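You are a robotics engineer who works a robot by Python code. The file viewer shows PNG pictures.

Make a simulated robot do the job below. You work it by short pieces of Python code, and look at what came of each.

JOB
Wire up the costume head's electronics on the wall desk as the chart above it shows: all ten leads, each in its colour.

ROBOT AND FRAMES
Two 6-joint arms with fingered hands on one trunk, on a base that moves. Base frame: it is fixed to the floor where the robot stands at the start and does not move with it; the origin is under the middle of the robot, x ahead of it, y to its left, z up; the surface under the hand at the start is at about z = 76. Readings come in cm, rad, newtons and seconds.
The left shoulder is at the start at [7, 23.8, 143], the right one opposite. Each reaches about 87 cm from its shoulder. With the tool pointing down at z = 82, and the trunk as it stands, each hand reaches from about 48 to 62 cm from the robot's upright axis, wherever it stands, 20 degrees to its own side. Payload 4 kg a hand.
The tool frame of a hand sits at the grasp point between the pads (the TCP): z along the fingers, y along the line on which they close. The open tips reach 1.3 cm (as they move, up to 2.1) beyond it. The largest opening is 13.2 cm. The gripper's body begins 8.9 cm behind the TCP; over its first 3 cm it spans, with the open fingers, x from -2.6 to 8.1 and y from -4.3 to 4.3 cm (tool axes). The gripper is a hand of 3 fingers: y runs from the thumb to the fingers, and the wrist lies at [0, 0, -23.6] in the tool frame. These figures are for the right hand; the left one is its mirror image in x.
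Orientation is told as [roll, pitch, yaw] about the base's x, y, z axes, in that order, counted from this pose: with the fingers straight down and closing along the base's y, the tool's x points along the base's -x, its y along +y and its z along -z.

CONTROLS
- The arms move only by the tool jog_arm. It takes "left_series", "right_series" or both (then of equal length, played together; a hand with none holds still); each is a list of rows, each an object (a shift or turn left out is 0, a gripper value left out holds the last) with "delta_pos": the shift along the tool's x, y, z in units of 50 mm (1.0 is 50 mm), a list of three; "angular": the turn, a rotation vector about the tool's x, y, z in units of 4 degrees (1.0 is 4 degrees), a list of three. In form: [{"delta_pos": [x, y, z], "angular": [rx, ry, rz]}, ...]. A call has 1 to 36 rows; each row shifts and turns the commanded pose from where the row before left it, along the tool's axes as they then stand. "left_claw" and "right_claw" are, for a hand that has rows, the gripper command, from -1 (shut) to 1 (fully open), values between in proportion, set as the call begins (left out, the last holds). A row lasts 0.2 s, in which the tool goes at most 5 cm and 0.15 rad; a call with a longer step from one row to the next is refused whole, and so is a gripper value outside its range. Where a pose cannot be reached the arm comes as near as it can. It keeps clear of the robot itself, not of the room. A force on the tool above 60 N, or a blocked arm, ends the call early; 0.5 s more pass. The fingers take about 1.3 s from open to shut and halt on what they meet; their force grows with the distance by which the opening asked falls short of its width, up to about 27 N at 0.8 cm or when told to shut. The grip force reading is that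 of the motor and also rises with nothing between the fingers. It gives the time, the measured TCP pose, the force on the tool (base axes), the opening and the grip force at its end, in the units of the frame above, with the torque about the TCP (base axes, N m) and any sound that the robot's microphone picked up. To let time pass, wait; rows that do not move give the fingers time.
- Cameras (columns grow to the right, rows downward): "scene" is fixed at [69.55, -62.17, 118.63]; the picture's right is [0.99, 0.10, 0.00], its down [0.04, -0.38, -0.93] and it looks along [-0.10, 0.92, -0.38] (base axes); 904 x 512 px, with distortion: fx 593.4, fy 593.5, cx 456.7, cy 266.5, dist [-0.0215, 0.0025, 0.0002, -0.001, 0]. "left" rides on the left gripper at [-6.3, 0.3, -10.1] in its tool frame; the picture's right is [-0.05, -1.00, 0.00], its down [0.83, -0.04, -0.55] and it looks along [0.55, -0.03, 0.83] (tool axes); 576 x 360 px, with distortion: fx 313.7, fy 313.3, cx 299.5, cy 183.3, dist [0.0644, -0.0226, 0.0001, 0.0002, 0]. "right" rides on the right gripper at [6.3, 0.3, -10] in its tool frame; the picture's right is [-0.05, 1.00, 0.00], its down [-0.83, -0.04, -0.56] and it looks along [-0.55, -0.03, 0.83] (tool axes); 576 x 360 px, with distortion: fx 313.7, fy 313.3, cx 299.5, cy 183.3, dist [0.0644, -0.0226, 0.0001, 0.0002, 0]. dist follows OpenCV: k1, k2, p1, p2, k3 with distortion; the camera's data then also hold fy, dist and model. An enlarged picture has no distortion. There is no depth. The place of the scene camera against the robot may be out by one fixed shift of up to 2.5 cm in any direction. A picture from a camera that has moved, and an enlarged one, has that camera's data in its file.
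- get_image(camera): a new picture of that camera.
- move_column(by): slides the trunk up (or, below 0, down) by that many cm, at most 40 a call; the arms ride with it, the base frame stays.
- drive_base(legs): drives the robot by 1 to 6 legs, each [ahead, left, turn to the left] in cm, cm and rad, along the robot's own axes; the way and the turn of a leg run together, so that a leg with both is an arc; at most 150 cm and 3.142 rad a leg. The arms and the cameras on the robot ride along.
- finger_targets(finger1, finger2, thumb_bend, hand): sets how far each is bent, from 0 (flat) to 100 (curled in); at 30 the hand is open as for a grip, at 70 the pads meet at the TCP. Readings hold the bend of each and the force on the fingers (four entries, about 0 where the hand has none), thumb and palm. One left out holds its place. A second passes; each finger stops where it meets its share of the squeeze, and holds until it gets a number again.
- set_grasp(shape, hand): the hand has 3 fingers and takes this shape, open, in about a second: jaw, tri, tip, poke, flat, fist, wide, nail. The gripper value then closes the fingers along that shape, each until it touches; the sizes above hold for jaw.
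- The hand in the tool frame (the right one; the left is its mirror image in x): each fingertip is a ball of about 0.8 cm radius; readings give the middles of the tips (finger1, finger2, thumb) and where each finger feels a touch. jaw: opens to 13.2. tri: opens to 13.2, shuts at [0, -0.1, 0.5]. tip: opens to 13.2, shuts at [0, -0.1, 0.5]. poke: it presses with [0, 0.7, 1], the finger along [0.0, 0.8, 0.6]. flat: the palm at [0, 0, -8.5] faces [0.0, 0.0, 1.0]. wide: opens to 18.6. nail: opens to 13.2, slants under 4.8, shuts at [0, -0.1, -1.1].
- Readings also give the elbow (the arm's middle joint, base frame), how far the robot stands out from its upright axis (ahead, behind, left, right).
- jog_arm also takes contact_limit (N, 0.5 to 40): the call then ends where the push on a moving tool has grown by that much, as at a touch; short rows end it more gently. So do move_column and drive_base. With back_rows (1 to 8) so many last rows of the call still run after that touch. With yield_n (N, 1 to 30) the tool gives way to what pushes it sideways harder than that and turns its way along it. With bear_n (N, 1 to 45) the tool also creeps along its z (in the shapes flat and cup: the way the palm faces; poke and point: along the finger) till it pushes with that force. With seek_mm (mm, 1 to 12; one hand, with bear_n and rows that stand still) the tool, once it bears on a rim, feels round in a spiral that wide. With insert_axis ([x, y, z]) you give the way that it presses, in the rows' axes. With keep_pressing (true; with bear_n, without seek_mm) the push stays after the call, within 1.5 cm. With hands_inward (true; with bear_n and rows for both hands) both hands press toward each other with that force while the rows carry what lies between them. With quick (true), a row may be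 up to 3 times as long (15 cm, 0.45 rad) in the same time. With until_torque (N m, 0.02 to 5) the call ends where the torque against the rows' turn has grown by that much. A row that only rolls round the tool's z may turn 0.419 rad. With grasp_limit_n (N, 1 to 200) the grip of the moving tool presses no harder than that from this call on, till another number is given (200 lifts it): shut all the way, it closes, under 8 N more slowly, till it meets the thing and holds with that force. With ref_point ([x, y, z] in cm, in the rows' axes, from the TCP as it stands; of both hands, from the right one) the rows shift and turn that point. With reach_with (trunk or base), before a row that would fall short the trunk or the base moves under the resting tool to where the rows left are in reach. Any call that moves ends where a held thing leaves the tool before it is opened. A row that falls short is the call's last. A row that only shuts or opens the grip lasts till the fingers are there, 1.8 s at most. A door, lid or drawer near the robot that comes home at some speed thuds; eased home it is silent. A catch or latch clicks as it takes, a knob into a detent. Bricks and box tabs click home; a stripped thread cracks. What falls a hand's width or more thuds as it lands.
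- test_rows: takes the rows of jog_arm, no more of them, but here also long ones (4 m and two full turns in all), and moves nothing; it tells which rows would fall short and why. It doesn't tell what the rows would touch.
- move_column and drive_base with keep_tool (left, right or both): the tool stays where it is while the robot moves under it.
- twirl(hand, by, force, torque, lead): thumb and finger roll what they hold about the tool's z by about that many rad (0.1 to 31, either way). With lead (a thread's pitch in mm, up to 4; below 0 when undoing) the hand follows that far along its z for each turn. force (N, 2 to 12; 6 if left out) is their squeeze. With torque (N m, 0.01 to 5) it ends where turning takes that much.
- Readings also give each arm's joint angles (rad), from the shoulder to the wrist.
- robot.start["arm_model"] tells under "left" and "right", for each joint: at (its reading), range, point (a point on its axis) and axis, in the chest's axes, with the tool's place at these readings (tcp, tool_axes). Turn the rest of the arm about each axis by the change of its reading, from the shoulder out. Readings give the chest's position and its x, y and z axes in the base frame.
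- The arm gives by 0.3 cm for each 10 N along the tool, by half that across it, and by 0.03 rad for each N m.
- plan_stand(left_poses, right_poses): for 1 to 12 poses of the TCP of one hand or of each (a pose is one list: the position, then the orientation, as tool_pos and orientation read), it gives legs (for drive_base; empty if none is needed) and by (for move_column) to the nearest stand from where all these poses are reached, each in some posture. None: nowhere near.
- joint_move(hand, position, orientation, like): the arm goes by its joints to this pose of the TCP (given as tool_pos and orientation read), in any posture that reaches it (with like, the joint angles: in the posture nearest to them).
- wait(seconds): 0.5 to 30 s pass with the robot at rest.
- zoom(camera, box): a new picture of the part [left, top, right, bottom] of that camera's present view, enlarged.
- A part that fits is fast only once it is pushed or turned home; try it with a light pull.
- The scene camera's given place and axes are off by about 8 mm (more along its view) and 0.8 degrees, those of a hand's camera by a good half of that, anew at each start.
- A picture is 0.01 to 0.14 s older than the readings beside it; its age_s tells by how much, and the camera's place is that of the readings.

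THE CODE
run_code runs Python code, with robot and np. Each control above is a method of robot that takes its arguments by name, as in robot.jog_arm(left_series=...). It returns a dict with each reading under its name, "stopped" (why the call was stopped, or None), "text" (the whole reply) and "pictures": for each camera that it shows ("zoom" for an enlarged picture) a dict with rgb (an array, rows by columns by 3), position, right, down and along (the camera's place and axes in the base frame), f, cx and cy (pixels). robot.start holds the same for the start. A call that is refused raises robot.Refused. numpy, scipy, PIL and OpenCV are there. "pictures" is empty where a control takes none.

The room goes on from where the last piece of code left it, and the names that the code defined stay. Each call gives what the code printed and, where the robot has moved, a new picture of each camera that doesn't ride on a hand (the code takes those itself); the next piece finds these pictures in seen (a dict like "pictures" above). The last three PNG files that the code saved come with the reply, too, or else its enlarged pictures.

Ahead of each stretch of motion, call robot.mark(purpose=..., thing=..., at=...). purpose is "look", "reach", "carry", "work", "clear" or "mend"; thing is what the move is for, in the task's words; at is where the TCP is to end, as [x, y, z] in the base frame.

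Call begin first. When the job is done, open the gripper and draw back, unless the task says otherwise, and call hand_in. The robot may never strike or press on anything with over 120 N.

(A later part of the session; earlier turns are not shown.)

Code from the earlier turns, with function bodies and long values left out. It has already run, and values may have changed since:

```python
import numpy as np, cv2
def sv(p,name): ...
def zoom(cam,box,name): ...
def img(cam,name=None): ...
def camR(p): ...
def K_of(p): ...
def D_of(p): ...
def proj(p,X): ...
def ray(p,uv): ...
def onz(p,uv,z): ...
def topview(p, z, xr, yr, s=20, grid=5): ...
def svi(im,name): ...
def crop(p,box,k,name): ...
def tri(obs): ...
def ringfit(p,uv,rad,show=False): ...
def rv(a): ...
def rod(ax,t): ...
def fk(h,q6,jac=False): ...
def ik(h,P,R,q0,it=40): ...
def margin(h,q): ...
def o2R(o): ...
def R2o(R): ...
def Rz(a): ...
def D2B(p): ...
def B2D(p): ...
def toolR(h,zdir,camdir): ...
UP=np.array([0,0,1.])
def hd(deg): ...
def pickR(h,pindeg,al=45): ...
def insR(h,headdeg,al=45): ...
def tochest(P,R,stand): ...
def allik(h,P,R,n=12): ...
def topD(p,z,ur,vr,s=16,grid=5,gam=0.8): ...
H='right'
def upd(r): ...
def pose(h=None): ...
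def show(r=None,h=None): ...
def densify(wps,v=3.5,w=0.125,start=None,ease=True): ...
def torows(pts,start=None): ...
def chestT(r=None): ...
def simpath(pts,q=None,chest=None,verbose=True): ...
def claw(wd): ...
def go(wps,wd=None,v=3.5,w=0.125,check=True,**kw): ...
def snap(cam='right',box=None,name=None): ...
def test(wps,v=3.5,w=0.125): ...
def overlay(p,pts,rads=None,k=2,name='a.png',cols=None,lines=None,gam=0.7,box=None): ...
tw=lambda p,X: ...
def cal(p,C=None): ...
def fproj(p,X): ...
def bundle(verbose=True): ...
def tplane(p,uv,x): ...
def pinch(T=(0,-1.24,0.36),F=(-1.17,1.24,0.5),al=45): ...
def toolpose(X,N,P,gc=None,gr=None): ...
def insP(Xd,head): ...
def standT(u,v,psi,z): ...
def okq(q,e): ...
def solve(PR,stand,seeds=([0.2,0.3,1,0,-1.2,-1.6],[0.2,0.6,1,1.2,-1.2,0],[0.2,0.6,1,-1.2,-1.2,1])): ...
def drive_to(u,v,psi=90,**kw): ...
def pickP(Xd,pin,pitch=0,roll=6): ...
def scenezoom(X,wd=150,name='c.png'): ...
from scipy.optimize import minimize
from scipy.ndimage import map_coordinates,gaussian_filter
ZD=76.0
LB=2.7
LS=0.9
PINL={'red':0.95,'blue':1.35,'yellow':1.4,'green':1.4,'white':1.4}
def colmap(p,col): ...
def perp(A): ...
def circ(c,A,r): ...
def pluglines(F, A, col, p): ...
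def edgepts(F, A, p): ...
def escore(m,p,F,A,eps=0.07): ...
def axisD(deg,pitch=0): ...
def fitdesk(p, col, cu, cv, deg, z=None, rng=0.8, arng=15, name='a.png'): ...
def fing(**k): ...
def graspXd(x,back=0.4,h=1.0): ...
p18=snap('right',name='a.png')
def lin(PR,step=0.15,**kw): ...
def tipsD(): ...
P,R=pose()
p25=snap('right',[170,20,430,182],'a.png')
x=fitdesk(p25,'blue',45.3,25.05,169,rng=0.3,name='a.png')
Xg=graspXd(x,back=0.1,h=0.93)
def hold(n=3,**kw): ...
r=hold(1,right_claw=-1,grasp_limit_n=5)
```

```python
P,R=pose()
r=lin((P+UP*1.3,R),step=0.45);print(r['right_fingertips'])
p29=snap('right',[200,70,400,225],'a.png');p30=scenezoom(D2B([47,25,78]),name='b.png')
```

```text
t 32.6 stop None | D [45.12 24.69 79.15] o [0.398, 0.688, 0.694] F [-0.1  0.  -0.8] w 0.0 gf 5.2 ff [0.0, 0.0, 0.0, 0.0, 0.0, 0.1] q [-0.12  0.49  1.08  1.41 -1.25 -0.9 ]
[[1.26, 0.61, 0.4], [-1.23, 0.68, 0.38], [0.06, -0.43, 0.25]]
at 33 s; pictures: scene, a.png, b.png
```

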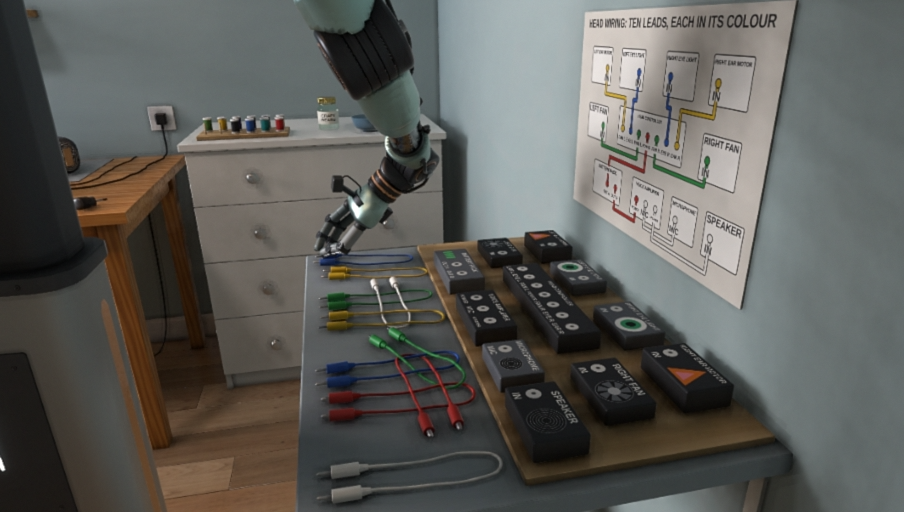

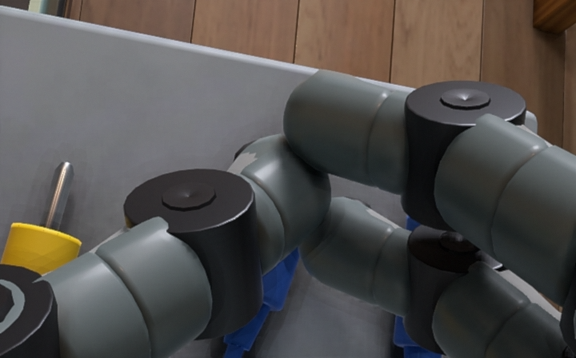

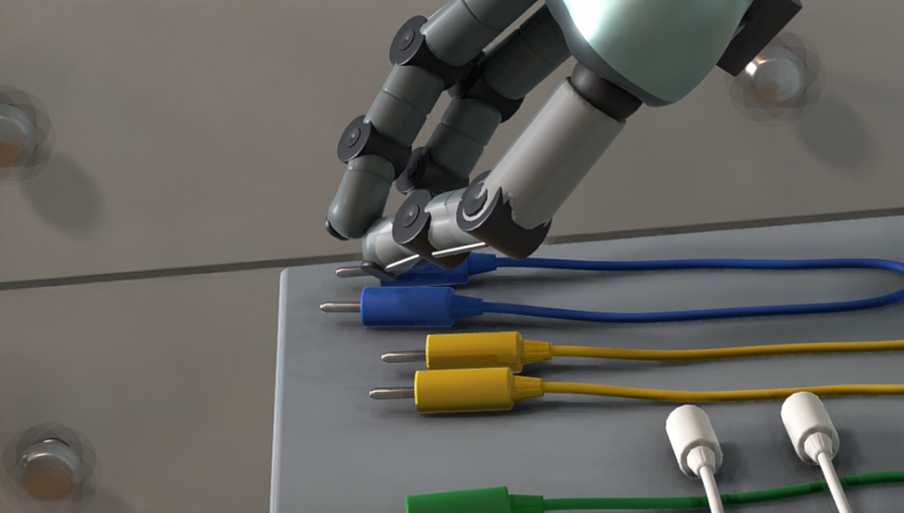

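```python
def vertR(deg):
    # hand straight down, tool x (camera side) along desk heading deg
    return toolR(H,-UP,hd(deg))
P,R=pose()
r=go([(P+UP*2.5,R),(D2B([47.5,27,84]),vertR(185))],v=3)
r=upd(robot.set_grasp(shape='nail',hand='right'));print(r['right_fingertips'])
r=hold(1,right_claw=claw(2.0),grasp_limit_n=5);print(r['right_fingertips'],r['right_bend'])
p31=snap('right',name='a.png');p32=scenezoom(D2B([48,26,83]),name='b.png')
```

```text
t 34.9 stop None | D [47.57 27.14 84.07] o [0.001, 0.004, 0.395] F [ 0.9  0.  -0.7] w 0.0 gf 5.0 ff [0.0, 0.0, 0.0, 0.0, 0.0, 0.1] q [-0.17  0.31  1.69  0.31 -1.51 -0.08]
[[1.18, 6.82, 0.75], [-1.17, 6.54, 0.81], [-0.01, -6.99, 0.61]]
t 39.1 stop None | D [47.74 27.06 83.9 ] o [0.003, 0.003, 0.399] F [ 0.3  0.  -0.7] w 2.06 gf 0.2 ff [0.0, 0.0, 0.1, 0.0, 0.0, 0.1] q [-0.17  0.31  1.69  0.31 -1.51 -0.08]
[[1.18, 1.82, -1.1], [-1.25, 1.81, -1.05], [-0.03, -1.89, -1.22]] [70.0, 70.0, 53.0]
at 39 s; pictures: scene, a.png, b.png
```

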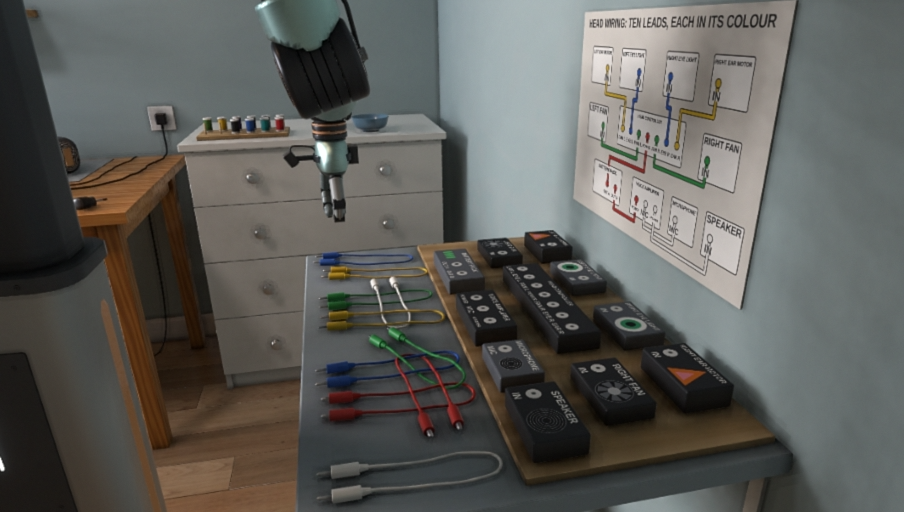

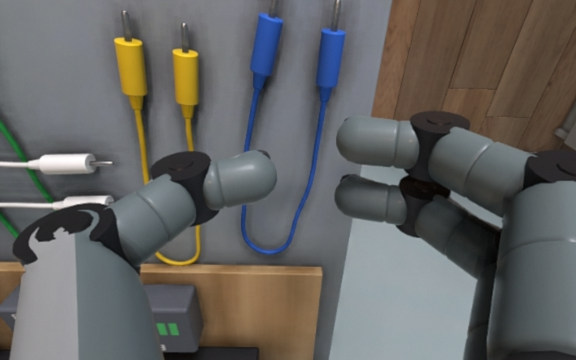

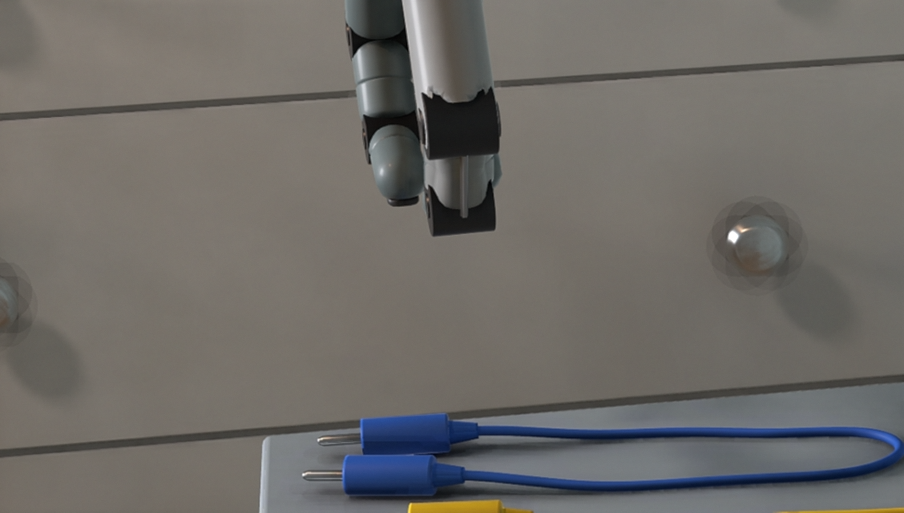

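```python
for xx in (0.9,1.05): print('nail thumb distal',tplane(p31,(182,163),xx).round(2),'tip-shape',tplane(p18,(221,159),xx).round(2))
for xx in (2.0,2.15): print('nail f1 distal',tplane(p31,(440,120),xx).round(2),'tip-shape',tplane(p18,(412,111),xx).round(2))
for xx in (-0.4,-0.25): print('nail f2 distal',tplane(p31,(425,186),xx).round(2),'tip-shape',tplane(p18,(395,175),xx).round(2))
print('thumb tip',tplane(p31,(252,176),0).round(2),'f1',tplane(p31,(361,139),1.2).round(2),'f2',tplane(p31,(356,196),-1.2).round(2))
print('prox',tplane(p31,(65,225),1.3).round(2),tplane(p31,(570,165),2.3).round(2))
p33=snap('right',[140,90,470,250],'a.png')
p34=scenezoom(D2B([48,26,85.5]),wd=70,name='b.png')
q=cal(p33);overlay(q,tw(q,q['tips']),[.8]*3,name='a.png');
```

```text
nail thumb distal [ 0.9  -3.92 -1.74] tip-shape [ 0.9  -2.73 -1.56]
nail thumb distal [ 1.05 -3.8  -2.  ] tip-shape [ 1.05 -2.65 -1.83]
nail f1 distal [ 2.    3.87 -1.9 ] tip-shape [ 2.    3.32 -1.07]
nail f1 distal [ 2.15  3.72 -2.23] tip-shape [ 2.15  3.2  -1.44]
nail f2 distal [-0.4   3.92 -1.76] tip-shape [-0.4   3.13 -0.97]
nail f2 distal [-0.25  3.83 -1.97] tip-shape [-0.25  3.05 -1.2 ]
thumb tip [ 0.   -1.88 -1.28] f1 [ 1.2   1.8  -1.25] f2 [-1.2   1.79 -1.09]
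prox [ 1.3  -5.39 -4.99] [ 2.3   5.13 -5.  ]
at 39 s; pictures: b.png, a.png
```

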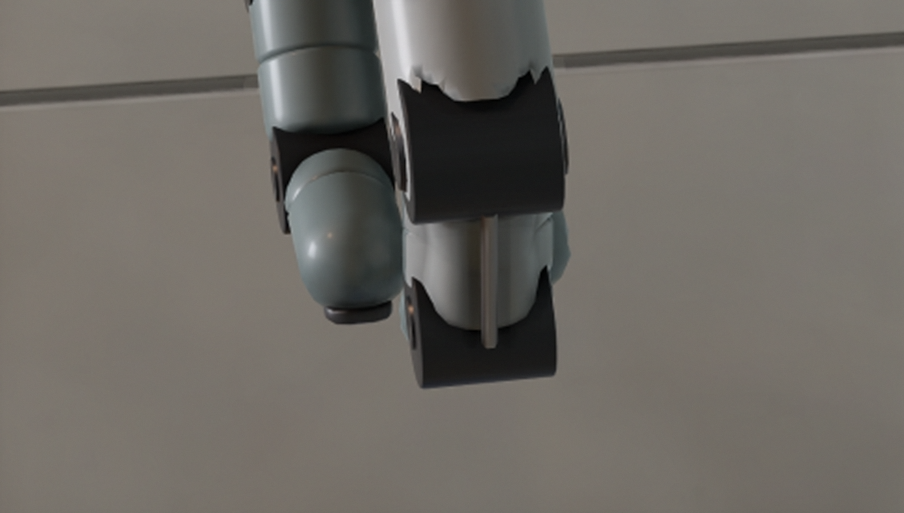

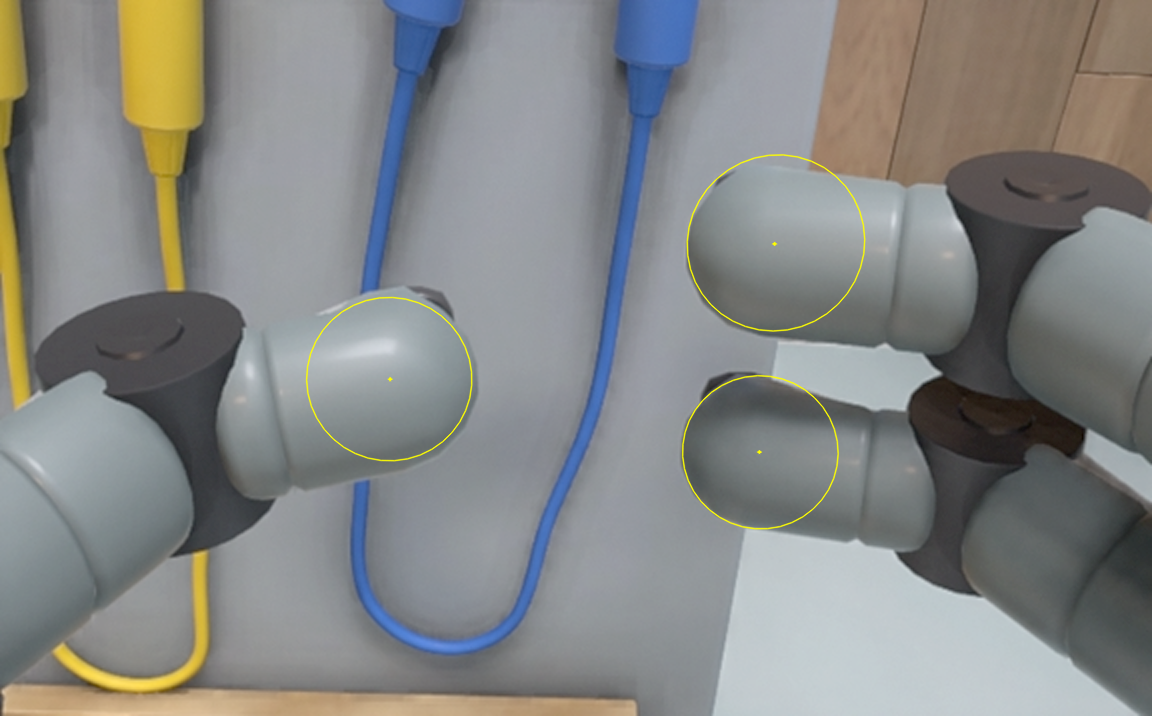

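```python
p35=snap('right',[190,0,420,144],'/tmp/z.png')
xl=fitdesk(p35,'blue',45.8,28.4,178,rng=0.5,name='a.png')
r=upd(robot.set_grasp(shape='tip',hand='right'))
def vertP(x,h,back=0.0):
    a=np.radians(x[2]);R=vertR(x[2]);X=D2B([x[0]-back*np.cos(a),x[1]-back*np.sin(a),ZD+h]);return X-R@np.array([0,-0.03,0.47]),R
robot.mark(purpose='reach',thing='blue lead, first plug',at=vertP(xl,1.0)[0].tolist())
r=go([vertP(xl,5.0)],wd=1.7,v=0.6);print(r['right_fingertips'])
r=go([vertP(xl,1.6)],v=1.5);print(r['right_fingertips'])
r=lin(vertP(xl,0.75),step=0.15,contact_limit=4);print(tipsD())
p36=snap('right',[200,70,400,225],'b.png');p37=scenezoom(D2B([47,27,78]),wd=90,name='c.png')
```

```text
plug centre [ 45.87  28.43 176.64] score 0.77
t 41.9 stop None | D [45.79 28.39 81.54] o [0.0, 0.003, 0.259] F [ 0.2 -0.7  0.4] w 2.49 gf 2.9 ff [0.0, 0.0, 0.0, 0.0, 0.0, 0.0] q [-0.11  0.22  1.57  0.22 -1.46  0.03]
[[1.17, 1.76, 0.64], [-1.18, 1.81, 0.52], [0.0, -2.47, 0.42]]
t 43.2 stop None | D [45.99 28.57 77.89] o [0.0, 0.003, 0.259] F [-0.7 -0.1 -0.6] w 1.57 gf 0.0 ff [0.0, 0.0, 0.0, 0.0, 0.1, 0.0] q [-0.08  0.2   1.43  0.21 -1.35 -0.  ]
[[1.2, 1.53, 0.58], [-1.18, 1.63, 0.53], [0.01, -1.68, 0.41]]
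t 45.0 stop stopped in row 5 (right hand): the force on the tool changed by as much as was asked; the commanded pose now lies on the row's line, as far along as the tool got | D [46.01 28.45 77.56] o [-0.002, -0.007, 0.251] F [-0.4  1.4 -0.5] w 1.69 gf 0.0 ff [0.1, 0.0, 0.0, 0.0, 0.0, 0.0] q [-0.08  0.19  1.41  0.19 -1.34  0.  ]
[[44.92 30.05 76.97]
 [47.35 30.07 77.09]
 [45.91 26.65 77.1 ]]
at 45 s; pictures: scene, a.png, b.png, c.png
```

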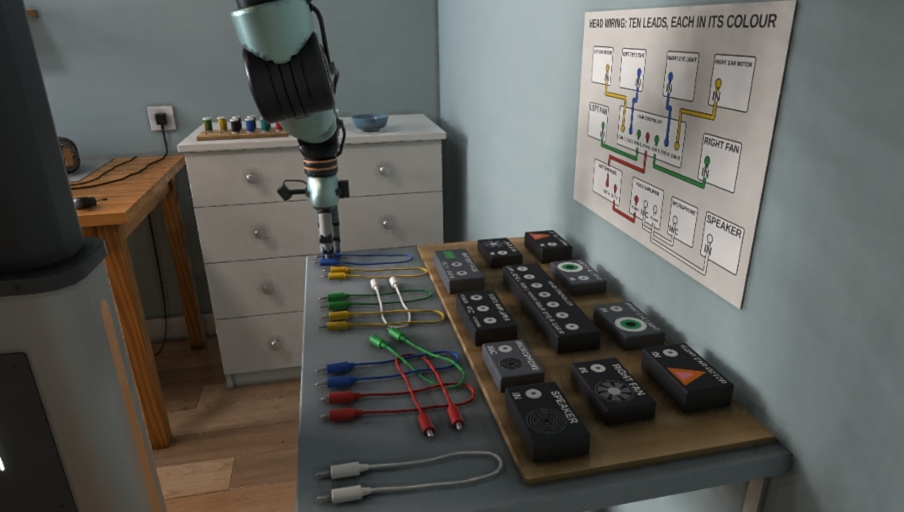

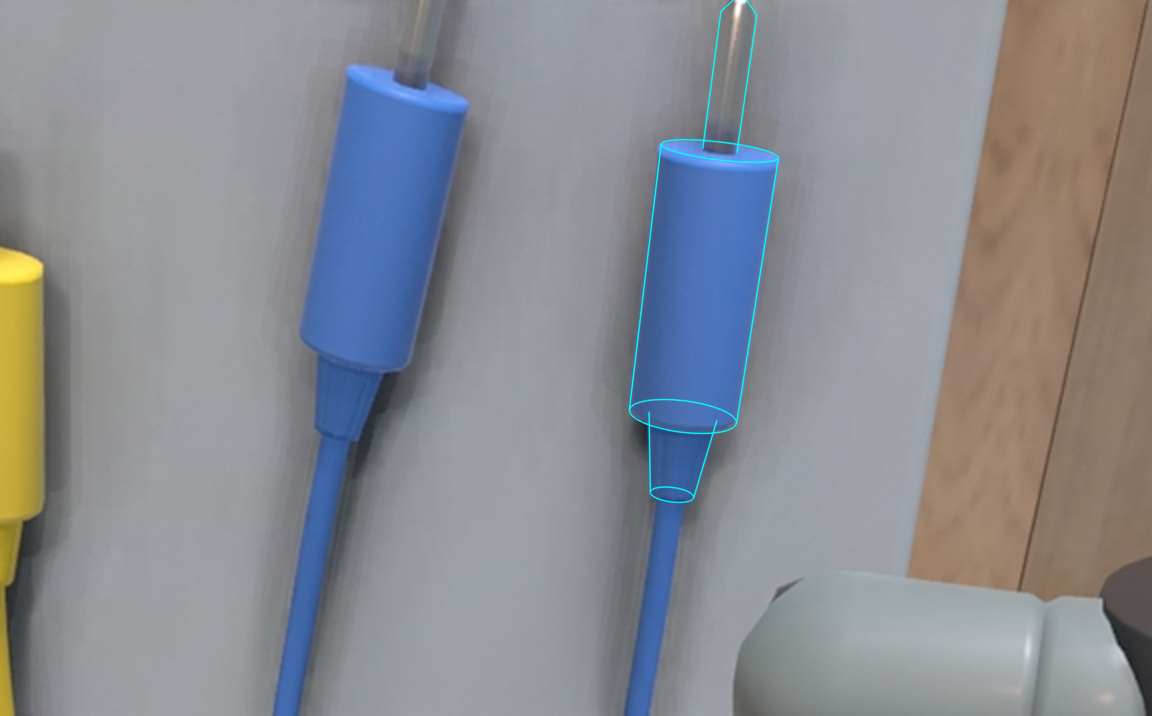

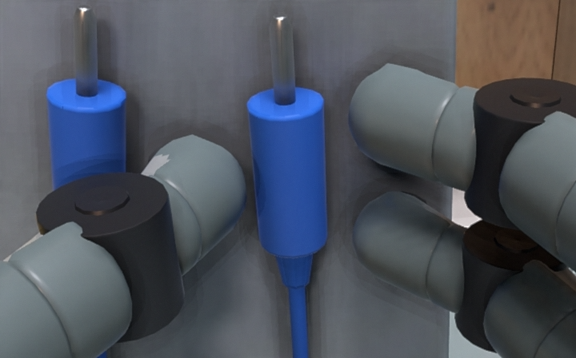

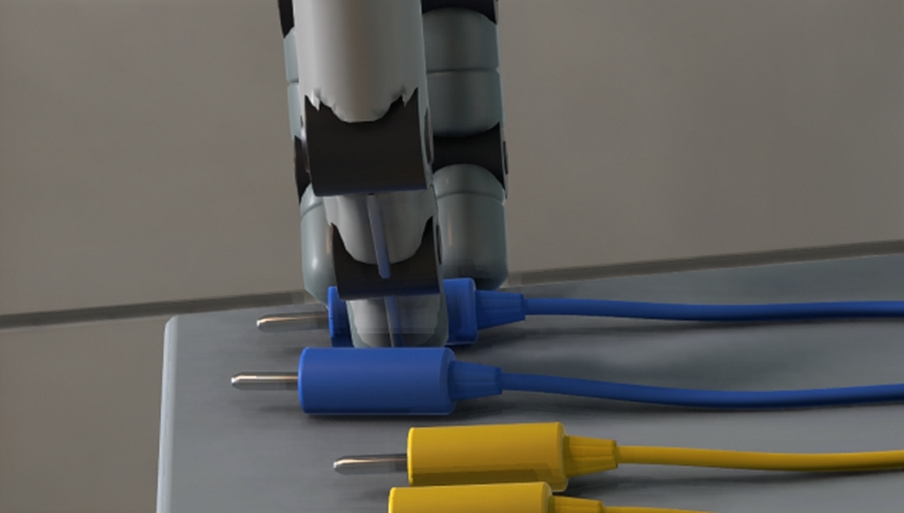

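```python
P,R=pose()
r=lin((P+D2B([-0.22,0,0.0]),R),step=0.25)
r=hold(3,bear_n=3);print(tipsD())
r=hold(1,right_claw=-1,grasp_limit_n=5,bear_n=3);print(r['right_fingertips'],tipsD())
p38=snap('right',[200,70,400,225],'a.png')
P,R=pose()
r=lin((P+UP*1.6,R),step=0.8);print(r['right_fingertips'])
p39=snap('right',[200,70,400,225],'b.png');p40=scenezoom(D2B([47,27,78]),wd=90,name='c.png')
```

```text
t 45.6 stop None | D [45.66 28.52 77.51] o [0.0, -0.007, 0.251] F [ 0.1 -0.4 -0.3] w 1.75 gf 0.2 ff [0.0, 0.0, 0.0, 0.1, 0.0, 0.0] q [-0.08  0.18  1.41  0.18 -1.34  0.  ]
t 46.7 stop None | D [45.65 28.49 77.47] o [0.0, -0.009, 0.251] F [ 0.5 -0.7  5.1] w 1.75 gf 0.1 ff [0.3, 1.2, 0.1, 0.0, 2.4, 0.1] q [-0.08  0.18  1.41  0.18 -1.34  0.  ]
[[44.55 30.09 76.88]
 [46.99 30.11 77.  ]
 [45.55 26.68 77.01]]
t 47.4 stop None | D [45.61 28.48 77.54] o [-0.004, -0.007, 0.251] F [-0.3 -1.2  5.9] w 0.48 gf 5.0 ff [1.4, 1.6, 0.0, 0.1, 6.2, 0.0] q [-0.07  0.18  1.41  0.18 -1.34  0.  ]
[[1.16, 1.08, 0.58], [-1.26, 1.11, 0.57], [-0.02, -1.38, 0.44]] [[44.53 29.63 76.95]
 [46.94 29.5  76.97]
 [45.55 27.1  77.11]]
t 48.4 stop None | D [45.6  28.53 78.78] o [0.0, -0.007, 0.251] F [-0.1 -0.1  0.2] w 0.8 gf 5.4 ff [1.8, 2.1, 0.0, 0.0, 3.6, 0.1] q [-0.09  0.19  1.47  0.19 -1.38  0.02]
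[[1.19, 1.21, 0.46], [-1.26, 1.15, 0.48], [0.0, -1.26, 0.33]]
at 48 s; pictures: scene, a.png, b.png, c.png
```

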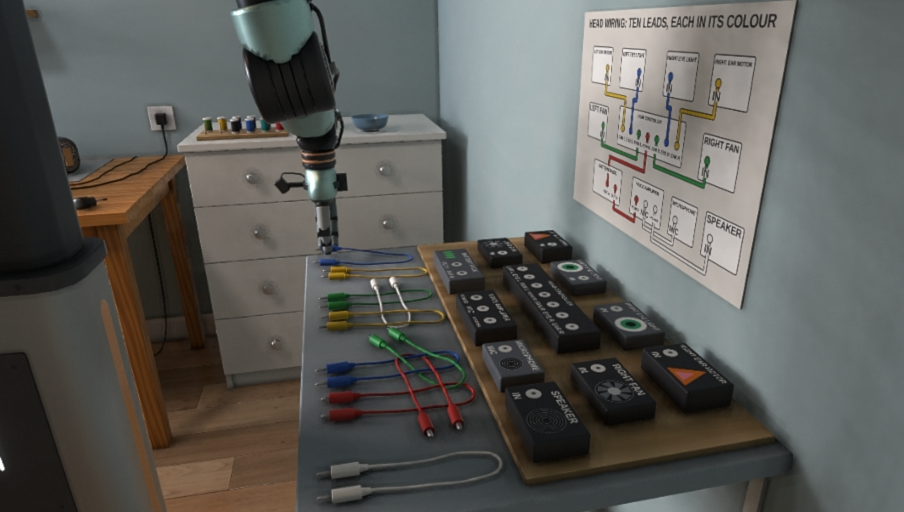

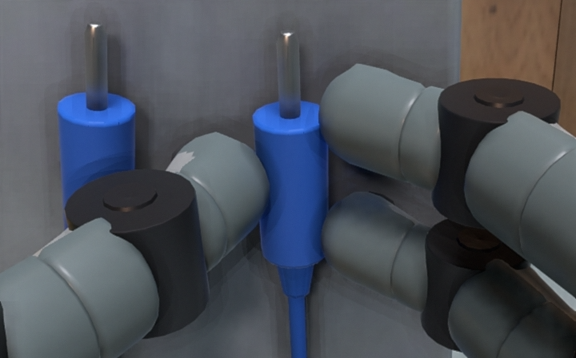

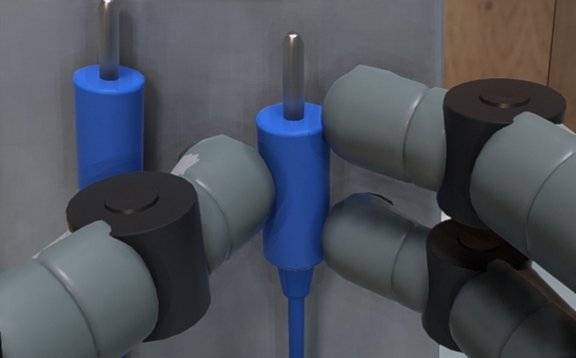

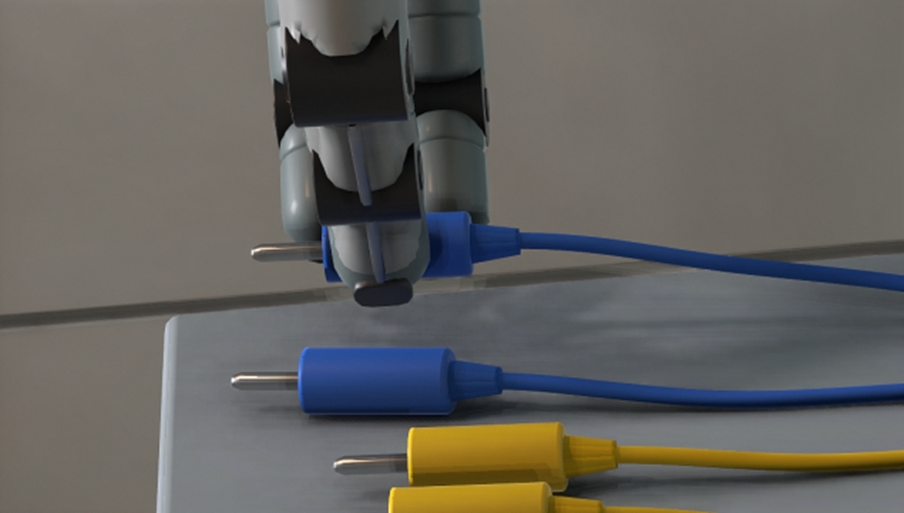

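```python
def diffshift(a,b,box):
    ga=np.asarray(a['rgb']).astype(np.float32).mean(2)[box[1]:box[3],box[0]:box[2]];gb=np.asarray(b['rgb']).astype(np.float32).mean(2)[box[1]:box[3],box[0]:box[2]]
    return np.round(cv2.phaseCorrelate(ga,gb,cv2.createHanningWindow(ga.shape[::-1],cv2.CV_32F))[0],2)
r=upd(robot.wait(seconds=2));show();print(r['right_fingertips'])
p41=snap('right',[200,70,400,225],'a.png');print(diffshift(p39,p41,[262,15,322,135]))
r=hold(5,right_claw=-1,grasp_limit_n=14);print(r['right_fingertips'])
p42=snap('right',[200,70,400,225],'b.png');print(diffshift(p41,p42,[262,15,322,135]))
r=upd(robot.wait(seconds=1.5));show();print(r['right_fingertips'])
p43=snap('right',[200,70,400,225],'c.png');print(diffshift(p42,p43,[262,15,322,135]))
```

```text
t 50.4 stop None | D [45.61 28.48 78.81] o [0.0, -0.007, 0.251] F [-0.5 -0.4 -0.2] w 0.8 gf 4.5 ff [1.7, 2.1, 0.0, 0.1, 3.6, 0.0] q [-0.09  0.19  1.47  0.19 -1.38  0.02]
[[1.19, 1.21, 0.46], [-1.26, 1.15, 0.48], [0.0, -1.26, 0.33]]
[0.03 0.03]
t 51.5 stop None | D [45.61 28.48 78.81] o [0.0, -0.007, 0.251] F [ 0.  -0.2  0.1] w 0.74 gf 13.7 ff [5.8, 5.8, 0.0, 0.0, 11.4, 0.1] q [-0.09  0.19  1.47  0.19 -1.38  0.02]
[[1.23, 1.16, 0.48], [-1.1, 1.07, 0.58], [0.06, -1.15, 0.43]]
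[-0.28  0.23]
t 53.0 stop None | D [45.61 28.48 78.81] o [0.0, -0.007, 0.251] F [-0.1 -0.9 -0.3] w 0.74 gf 14.3 ff [5.8, 5.7, 0.0, 0.1, 11.3, 0.1] q [-0.09  0.19  1.47  0.19 -1.38  0.02]
[[1.23, 1.16, 0.48], [-1.1, 1.07, 0.58], [0.06, -1.15, 0.43]]
[-0.03 -0.  ]
at 53 s; pictures: scene, a.png, b.png, c.png
```

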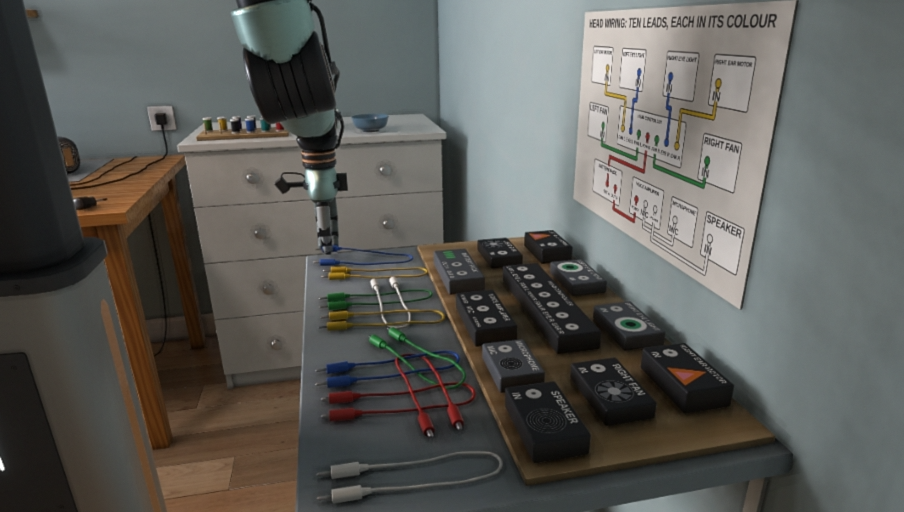

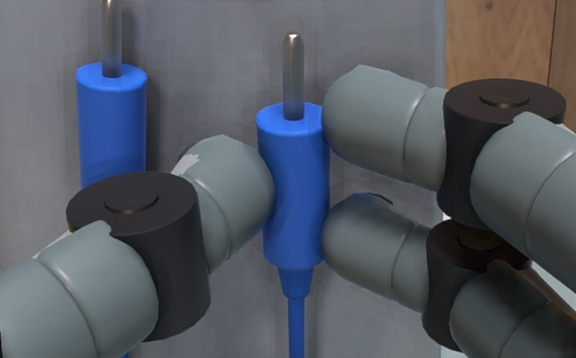

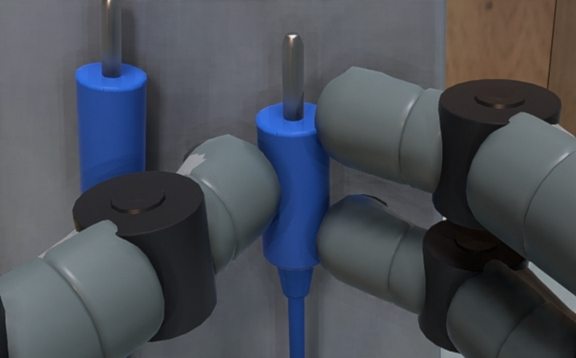

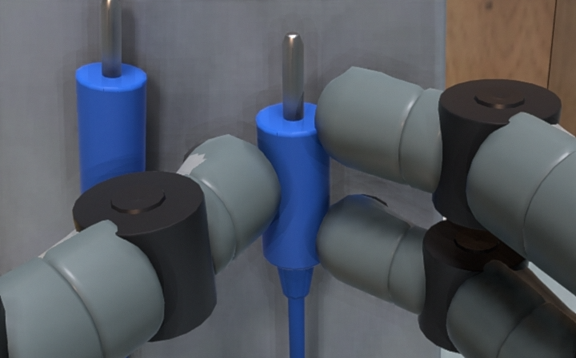

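```python
def plugpts(F,A,col): return {'tip':F+A*PINL[col],'front':F,'rear':F-A*LB,'end':F-A*(LB+LS)}
def ab2A(al,be):
    a,b=np.radians([al,be]);return np.array([np.sin(a)*np.cos(b),np.sin(b),np.cos(a)*np.cos(b)])
def fithand(pics,col,x0,clicks=(),names=('a.png','b.png'),coarse=True,k=2):
    # x = body centre in tool frame (3), alpha, beta
    qs=[cal(p) for p in pics];qh=qs[0];P,R=qh['tp'],qh['tR']
    def FA(x):A=R@ab2A(x[3],x[4]);return P+R@x[:3]+A*LB/2,A
    ms=[colmap(p,col) for p in pics];ppc=[q['f']/np.linalg.norm(P-q['position']) for q in qs]
    sc=np.array([1,1,1,35,35.]);x=np.array(x0,float)
    def cc(x):
        F,A=FA(x);pp=plugpts(F,A,col);c=0
        for i,n,uv in clicks: c+=np.sum(((fproj(qs[i],pp[n])[0]-uv)/ppc[i])**2)
        return c
    if len(clicks)>=2:
        x=minimize(lambda y:cc(y*sc)+0.002*np.sum((y-np.array(x0)/sc)**2),x/sc).x*sc
    for sg,eps in (((0.1,0.15),) if coarse and len(clicks)<3 else ())+((0.035,0.05),):
        mm=[gaussian_filter(m,sg*k_) for m,k_ in zip(ms,ppc)]
        f=lambda y:-sum(escore(m,q,*FA(y*sc),eps=eps) for m,q in zip(mm,qs))+25*cc(y*sc)
        for rep in range(2):
            s=minimize(f,x/sc,method='Nelder-Mead',options=dict(initial_simplex=x/sc+np.r_[np.zeros((1,5)),np.eye(5)*0.08],xatol=2e-3,fatol=1e-4,maxfev=700));x=s.x*sc
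    F,A=FA(x);At=ab2A(x[3],x[4])
    print('in hand',x.round(2),'score',[round(escore(m,q,F,A,eps=0.05),2) for m,q in zip(mm,qs)],'click',round(np.sqrt(cc(x)),3))
    for t in pics[0]['tips']:
        d=t-x[:3];s_=d@At;n=d-s_*At;print('   tip s %.2f dist %.2f'%(s_,np.linalg.norm(n)),n.round(2))
    for q,n in zip(qs,names):
        if n: overlay(q,[],lines=pluglines(F,A,col,q),name=n,k=k if q['cam']=='right' else 1.3)
    return x
p44=scenezoom(D2B([46,28.5,78]),wd=70,name='/tmp/z.png')
xh=fithand([p43,p44],'blue',[0,0,0.85,90,0])
p45=scenezoom(D2B([64,8,79.5]),wd=90,name='c.png')
```

```text
in hand [-0.32 -0.14  0.83 90.49 -0.15] score [np.float64(0.33), np.float64(0.38)] click 0.0
   tip s 1.55 dist 1.34 [ 0.    1.3  -0.33]
   tip s -0.78 dist 1.23 [ 0.    1.2  -0.25]
   tip s 0.39 dist 1.09 [-0.01 -1.01 -0.39]
at 53 s; pictures: a.png, b.png, c.png
```

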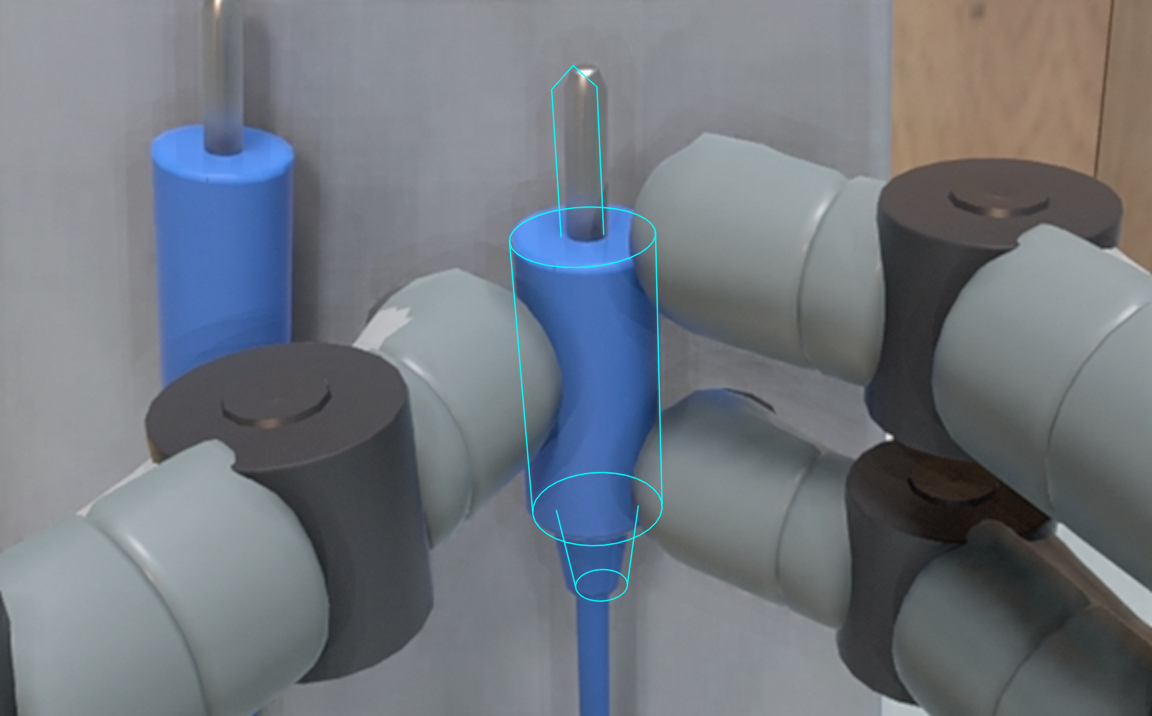

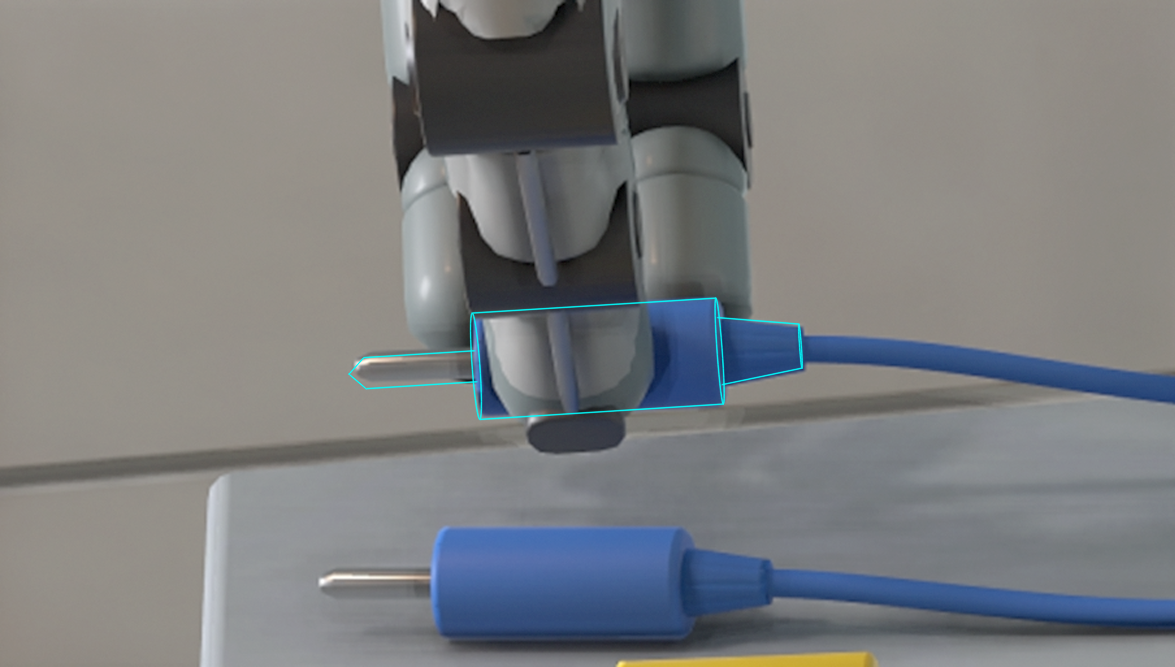

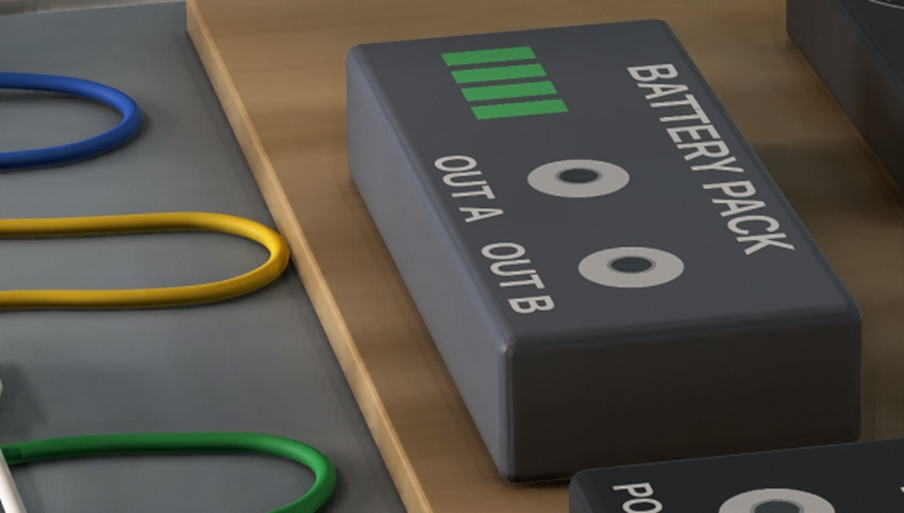

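```python
q=cal(p45)
for uv,z in [((350,52),79.95),((505,347),79.95),((860,308),79.95),((503,478),76.7),((578,178),80),((631,267),80),((190,2),76.7),((425,505),76.7)]: print(B2D(onz(q,uv,z)[0]).round(2))
PHI=210
Rc_=vertR(PHI)
corner=np.array([63.3,2.9,80.0])
def edgepose(ue,v,z,xe=-1.95,R=None,ye=-0.1,ze=1.2):
    R=Rc_ if R is None else R
    return D2B([ue,v,z])-R@np.array([xe,ye,ze]),R
tgt=edgepose(63.3,3.7,83.0)
P,R=pose()
wps=[(P+UP*5,R),(D2B([52,19,91]),vertR(190)),(D2B([59,7,89]),vertR(205)),tgt]
test(wps);
```

```text
[63.91 16.98 79.95]
[63.8   3.54 79.95]
[69.55  3.7  79.95]
[64.19  5.72 76.7 ]
[66.44 10.05 80.  ]
[66.41  6.1  80.  ]
[62.95 29.04 76.7 ]
[62.76  5.01 76.7 ]
sim n 13 err 14.44 marg [0.   0.6  0.43 1.96 0.39 2.43] maxdq 0.65 min|q5| 0.43 qend [-1.13  1.18  1.86  0.76 -0.61 -0.08]
right hand would fall short: row 10 (row 10: joint 1 at its end (1 is at the shoulder); short by 3.2 cm and 0.07 rad; another posture of the arm reaches the last pose; with reach_with the robot looks for a place from which the rows are in reach)
right fingertips at the last pose, as now bent (base frame): [[56.1, 21.6, 83.8], [57.8, 23.3, 83.8], [58.6, 21.0, 83.8]]
at 53 s; pictures: scene
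```

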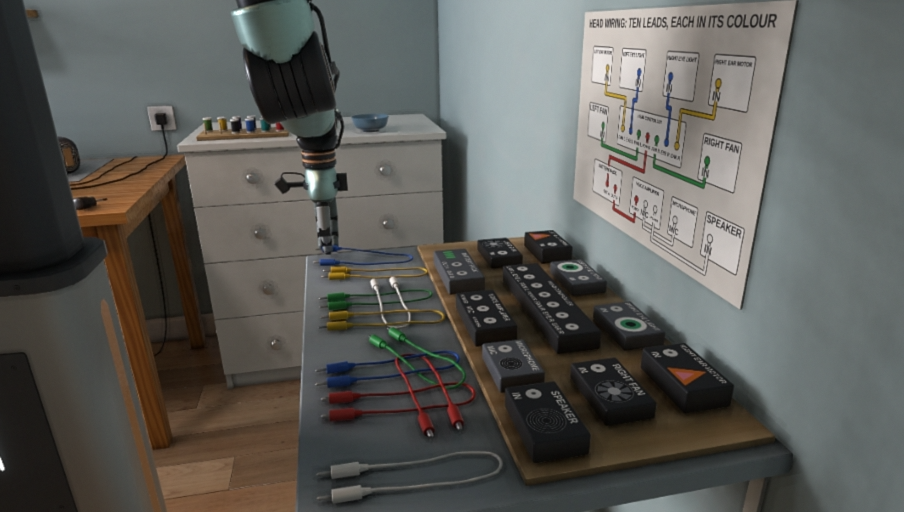

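```python
tk={'pick':lambda v:(D2B([46,v,77.5]),vertR(180)),'lift':lambda v:(D2B([52,v,92]),vertR(190)),'edge':lambda v:(D2B([62,v,86]),vertR(210)),'near45':lambda v:(D2B([66.4,v,86]),insR(H,0)),'near0':lambda v:(D2B([66.4,v,88]),vertR(180)),
'ctl45':lambda v:(D2B([76.5,v,86]),insR(H,0)),'ctl0':lambda v:(D2B([76.5,v,82]),vertR(180)),'ctl0h':lambda v:(D2B([76.5,v,89]),vertR(180)),'far45':lambda v:(D2B([85,v,82]),insR(H,0)),'far0':lambda v:(D2B([85,v,82]),vertR(180))}
vs=np.arange(-15,61,3)
def okq(q,e): return e<0.1 and q[1]>-0.1 and q[2]>0.3 and abs(q[4])<1.97 and q[0]>-1.1
for psi,u in [(88.3,13.3),(70,10.5)]:
  for z in (149,143,137):
    out=[]
    for n,f in tk.items():
        ok=[v for v in vs if solve(f(v),(u,0,psi,z),seeds=([-0.3,0.6,1.4,0.3,-1.2,0],)) is not None]
        out.append('%s %s'%(n,(int(min(ok)),int(max(ok))) if ok else None))
    print(psi,z,' '.join(out))
```

```text
88.3 149 pick (-12, 45) lift (12, 57) edge (6, 48) near45 (-9, 48) near0 (9, 48) ctl45 (-15, 42) ctl0 (-15, 30) ctl0h (9, 39) far45 (-15, 30) far0 None
88.3 143 pick (0, 51) lift (18, 60) edge (18, 54) near45 (3, 54) near0 (21, 51) ctl45 (6, 48) ctl0 (6, 39) ctl0h (21, 45) far45 (-15, 39) far0 (-12, 24)
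88.3 137 pick (9, 57) lift (27, 60) edge (27, 57) near45 (9, 57) near0 (30, 57) ctl45 (15, 54) ctl0 (21, 45) ctl0h (30, 48) far45 (9, 45) far0 (12, 33)
70 149 pick (-15, 39) lift (0, 48) edge (-12, 39) near45 (-15, 39) near0 (-9, 39) ctl45 (-15, 33) ctl0 (-15, 18) ctl0h (-15, 30) far45 (-15, 18) far0 None
70 143 pick (-9, 45) lift (6, 51) edge (0, 45) near45 (-9, 45) near0 (3, 42) ctl45 (-12, 39) ctl0 (-15, 27) ctl0h (0, 36) far45 (-15, 30) far0 (-12, 12)
70 137 pick (-3, 42) lift (12, 54) edge (9, 48) near45 (-3, 48) near0 (12, 48) ctl45 (0, 45) ctl0 (0, 33) ctl0h (12, 39) far45 (-12, 36) far0 (-15, 21)
at 53 s; pictures: none, as the robot has not moved
```

```python
tgt=edgepose(63.8,4.3,83.0)
robot.mark(purpose='carry',thing='blue lead, first plug',at=tgt[0].tolist())
P,R=pose()
r=go([(P+UP*4+D2B([0.5,0,0]),R),(D2B([52,28.5,90]),vertR(190))])
r=drive_to(13.3,-22,psi=88.3)
r=go([(D2B([59,8,89]),vertR(205)),tgt])
print(r['right_fingertips'])
p46=snap('right',name='a.png');p47=scenezoom(D2B([58,8,80]),wd=190,name='b.png')
p48=snap('right',[170,120,430,300],'c.png')
```

```text
t 54.7 stop None | D [52.2  28.49 90.08] o [0.002, 0.0, 0.491] F [-0.4  0.6  0.3] w 0.74 gf 13.5 ff [5.8, 5.5, 0.0, 0.0, 11.2, 0.0] q [-0.14  0.51  1.78  0.51 -1.61 -0.1 ]
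base [ 13.5 -22.1   0. ] 88.2
t 56.7 stop None | D [52.12 14.64 90.06] o [0.0, 0.001, 0.491] F [0.5 0.2 0.8] w 0.74 gf 14.5 ff [5.7, 5.5, 0.0, 0.0, 11.1, 0.0] q [-0.13  0.51  1.78  0.51 -1.62 -0.11]
t 58.9 stop None | D [62.04  3.34 84.12] o [-0.001, 0.001, 0.837] F [ 0.6  0.5 -0.6] w 0.74 gf 13.7 ff [5.0, 5.5, 0.0, 0.0, 10.7, 0.0] q [-0.52  0.87  1.68  0.83 -1.12 -0.46]
[[1.23, 1.16, 0.48], [-1.21, 0.89, 0.44], [0.06, -1.15, 0.43]]
at 59 s; pictures: scene, a.png, b.png, c.png
```

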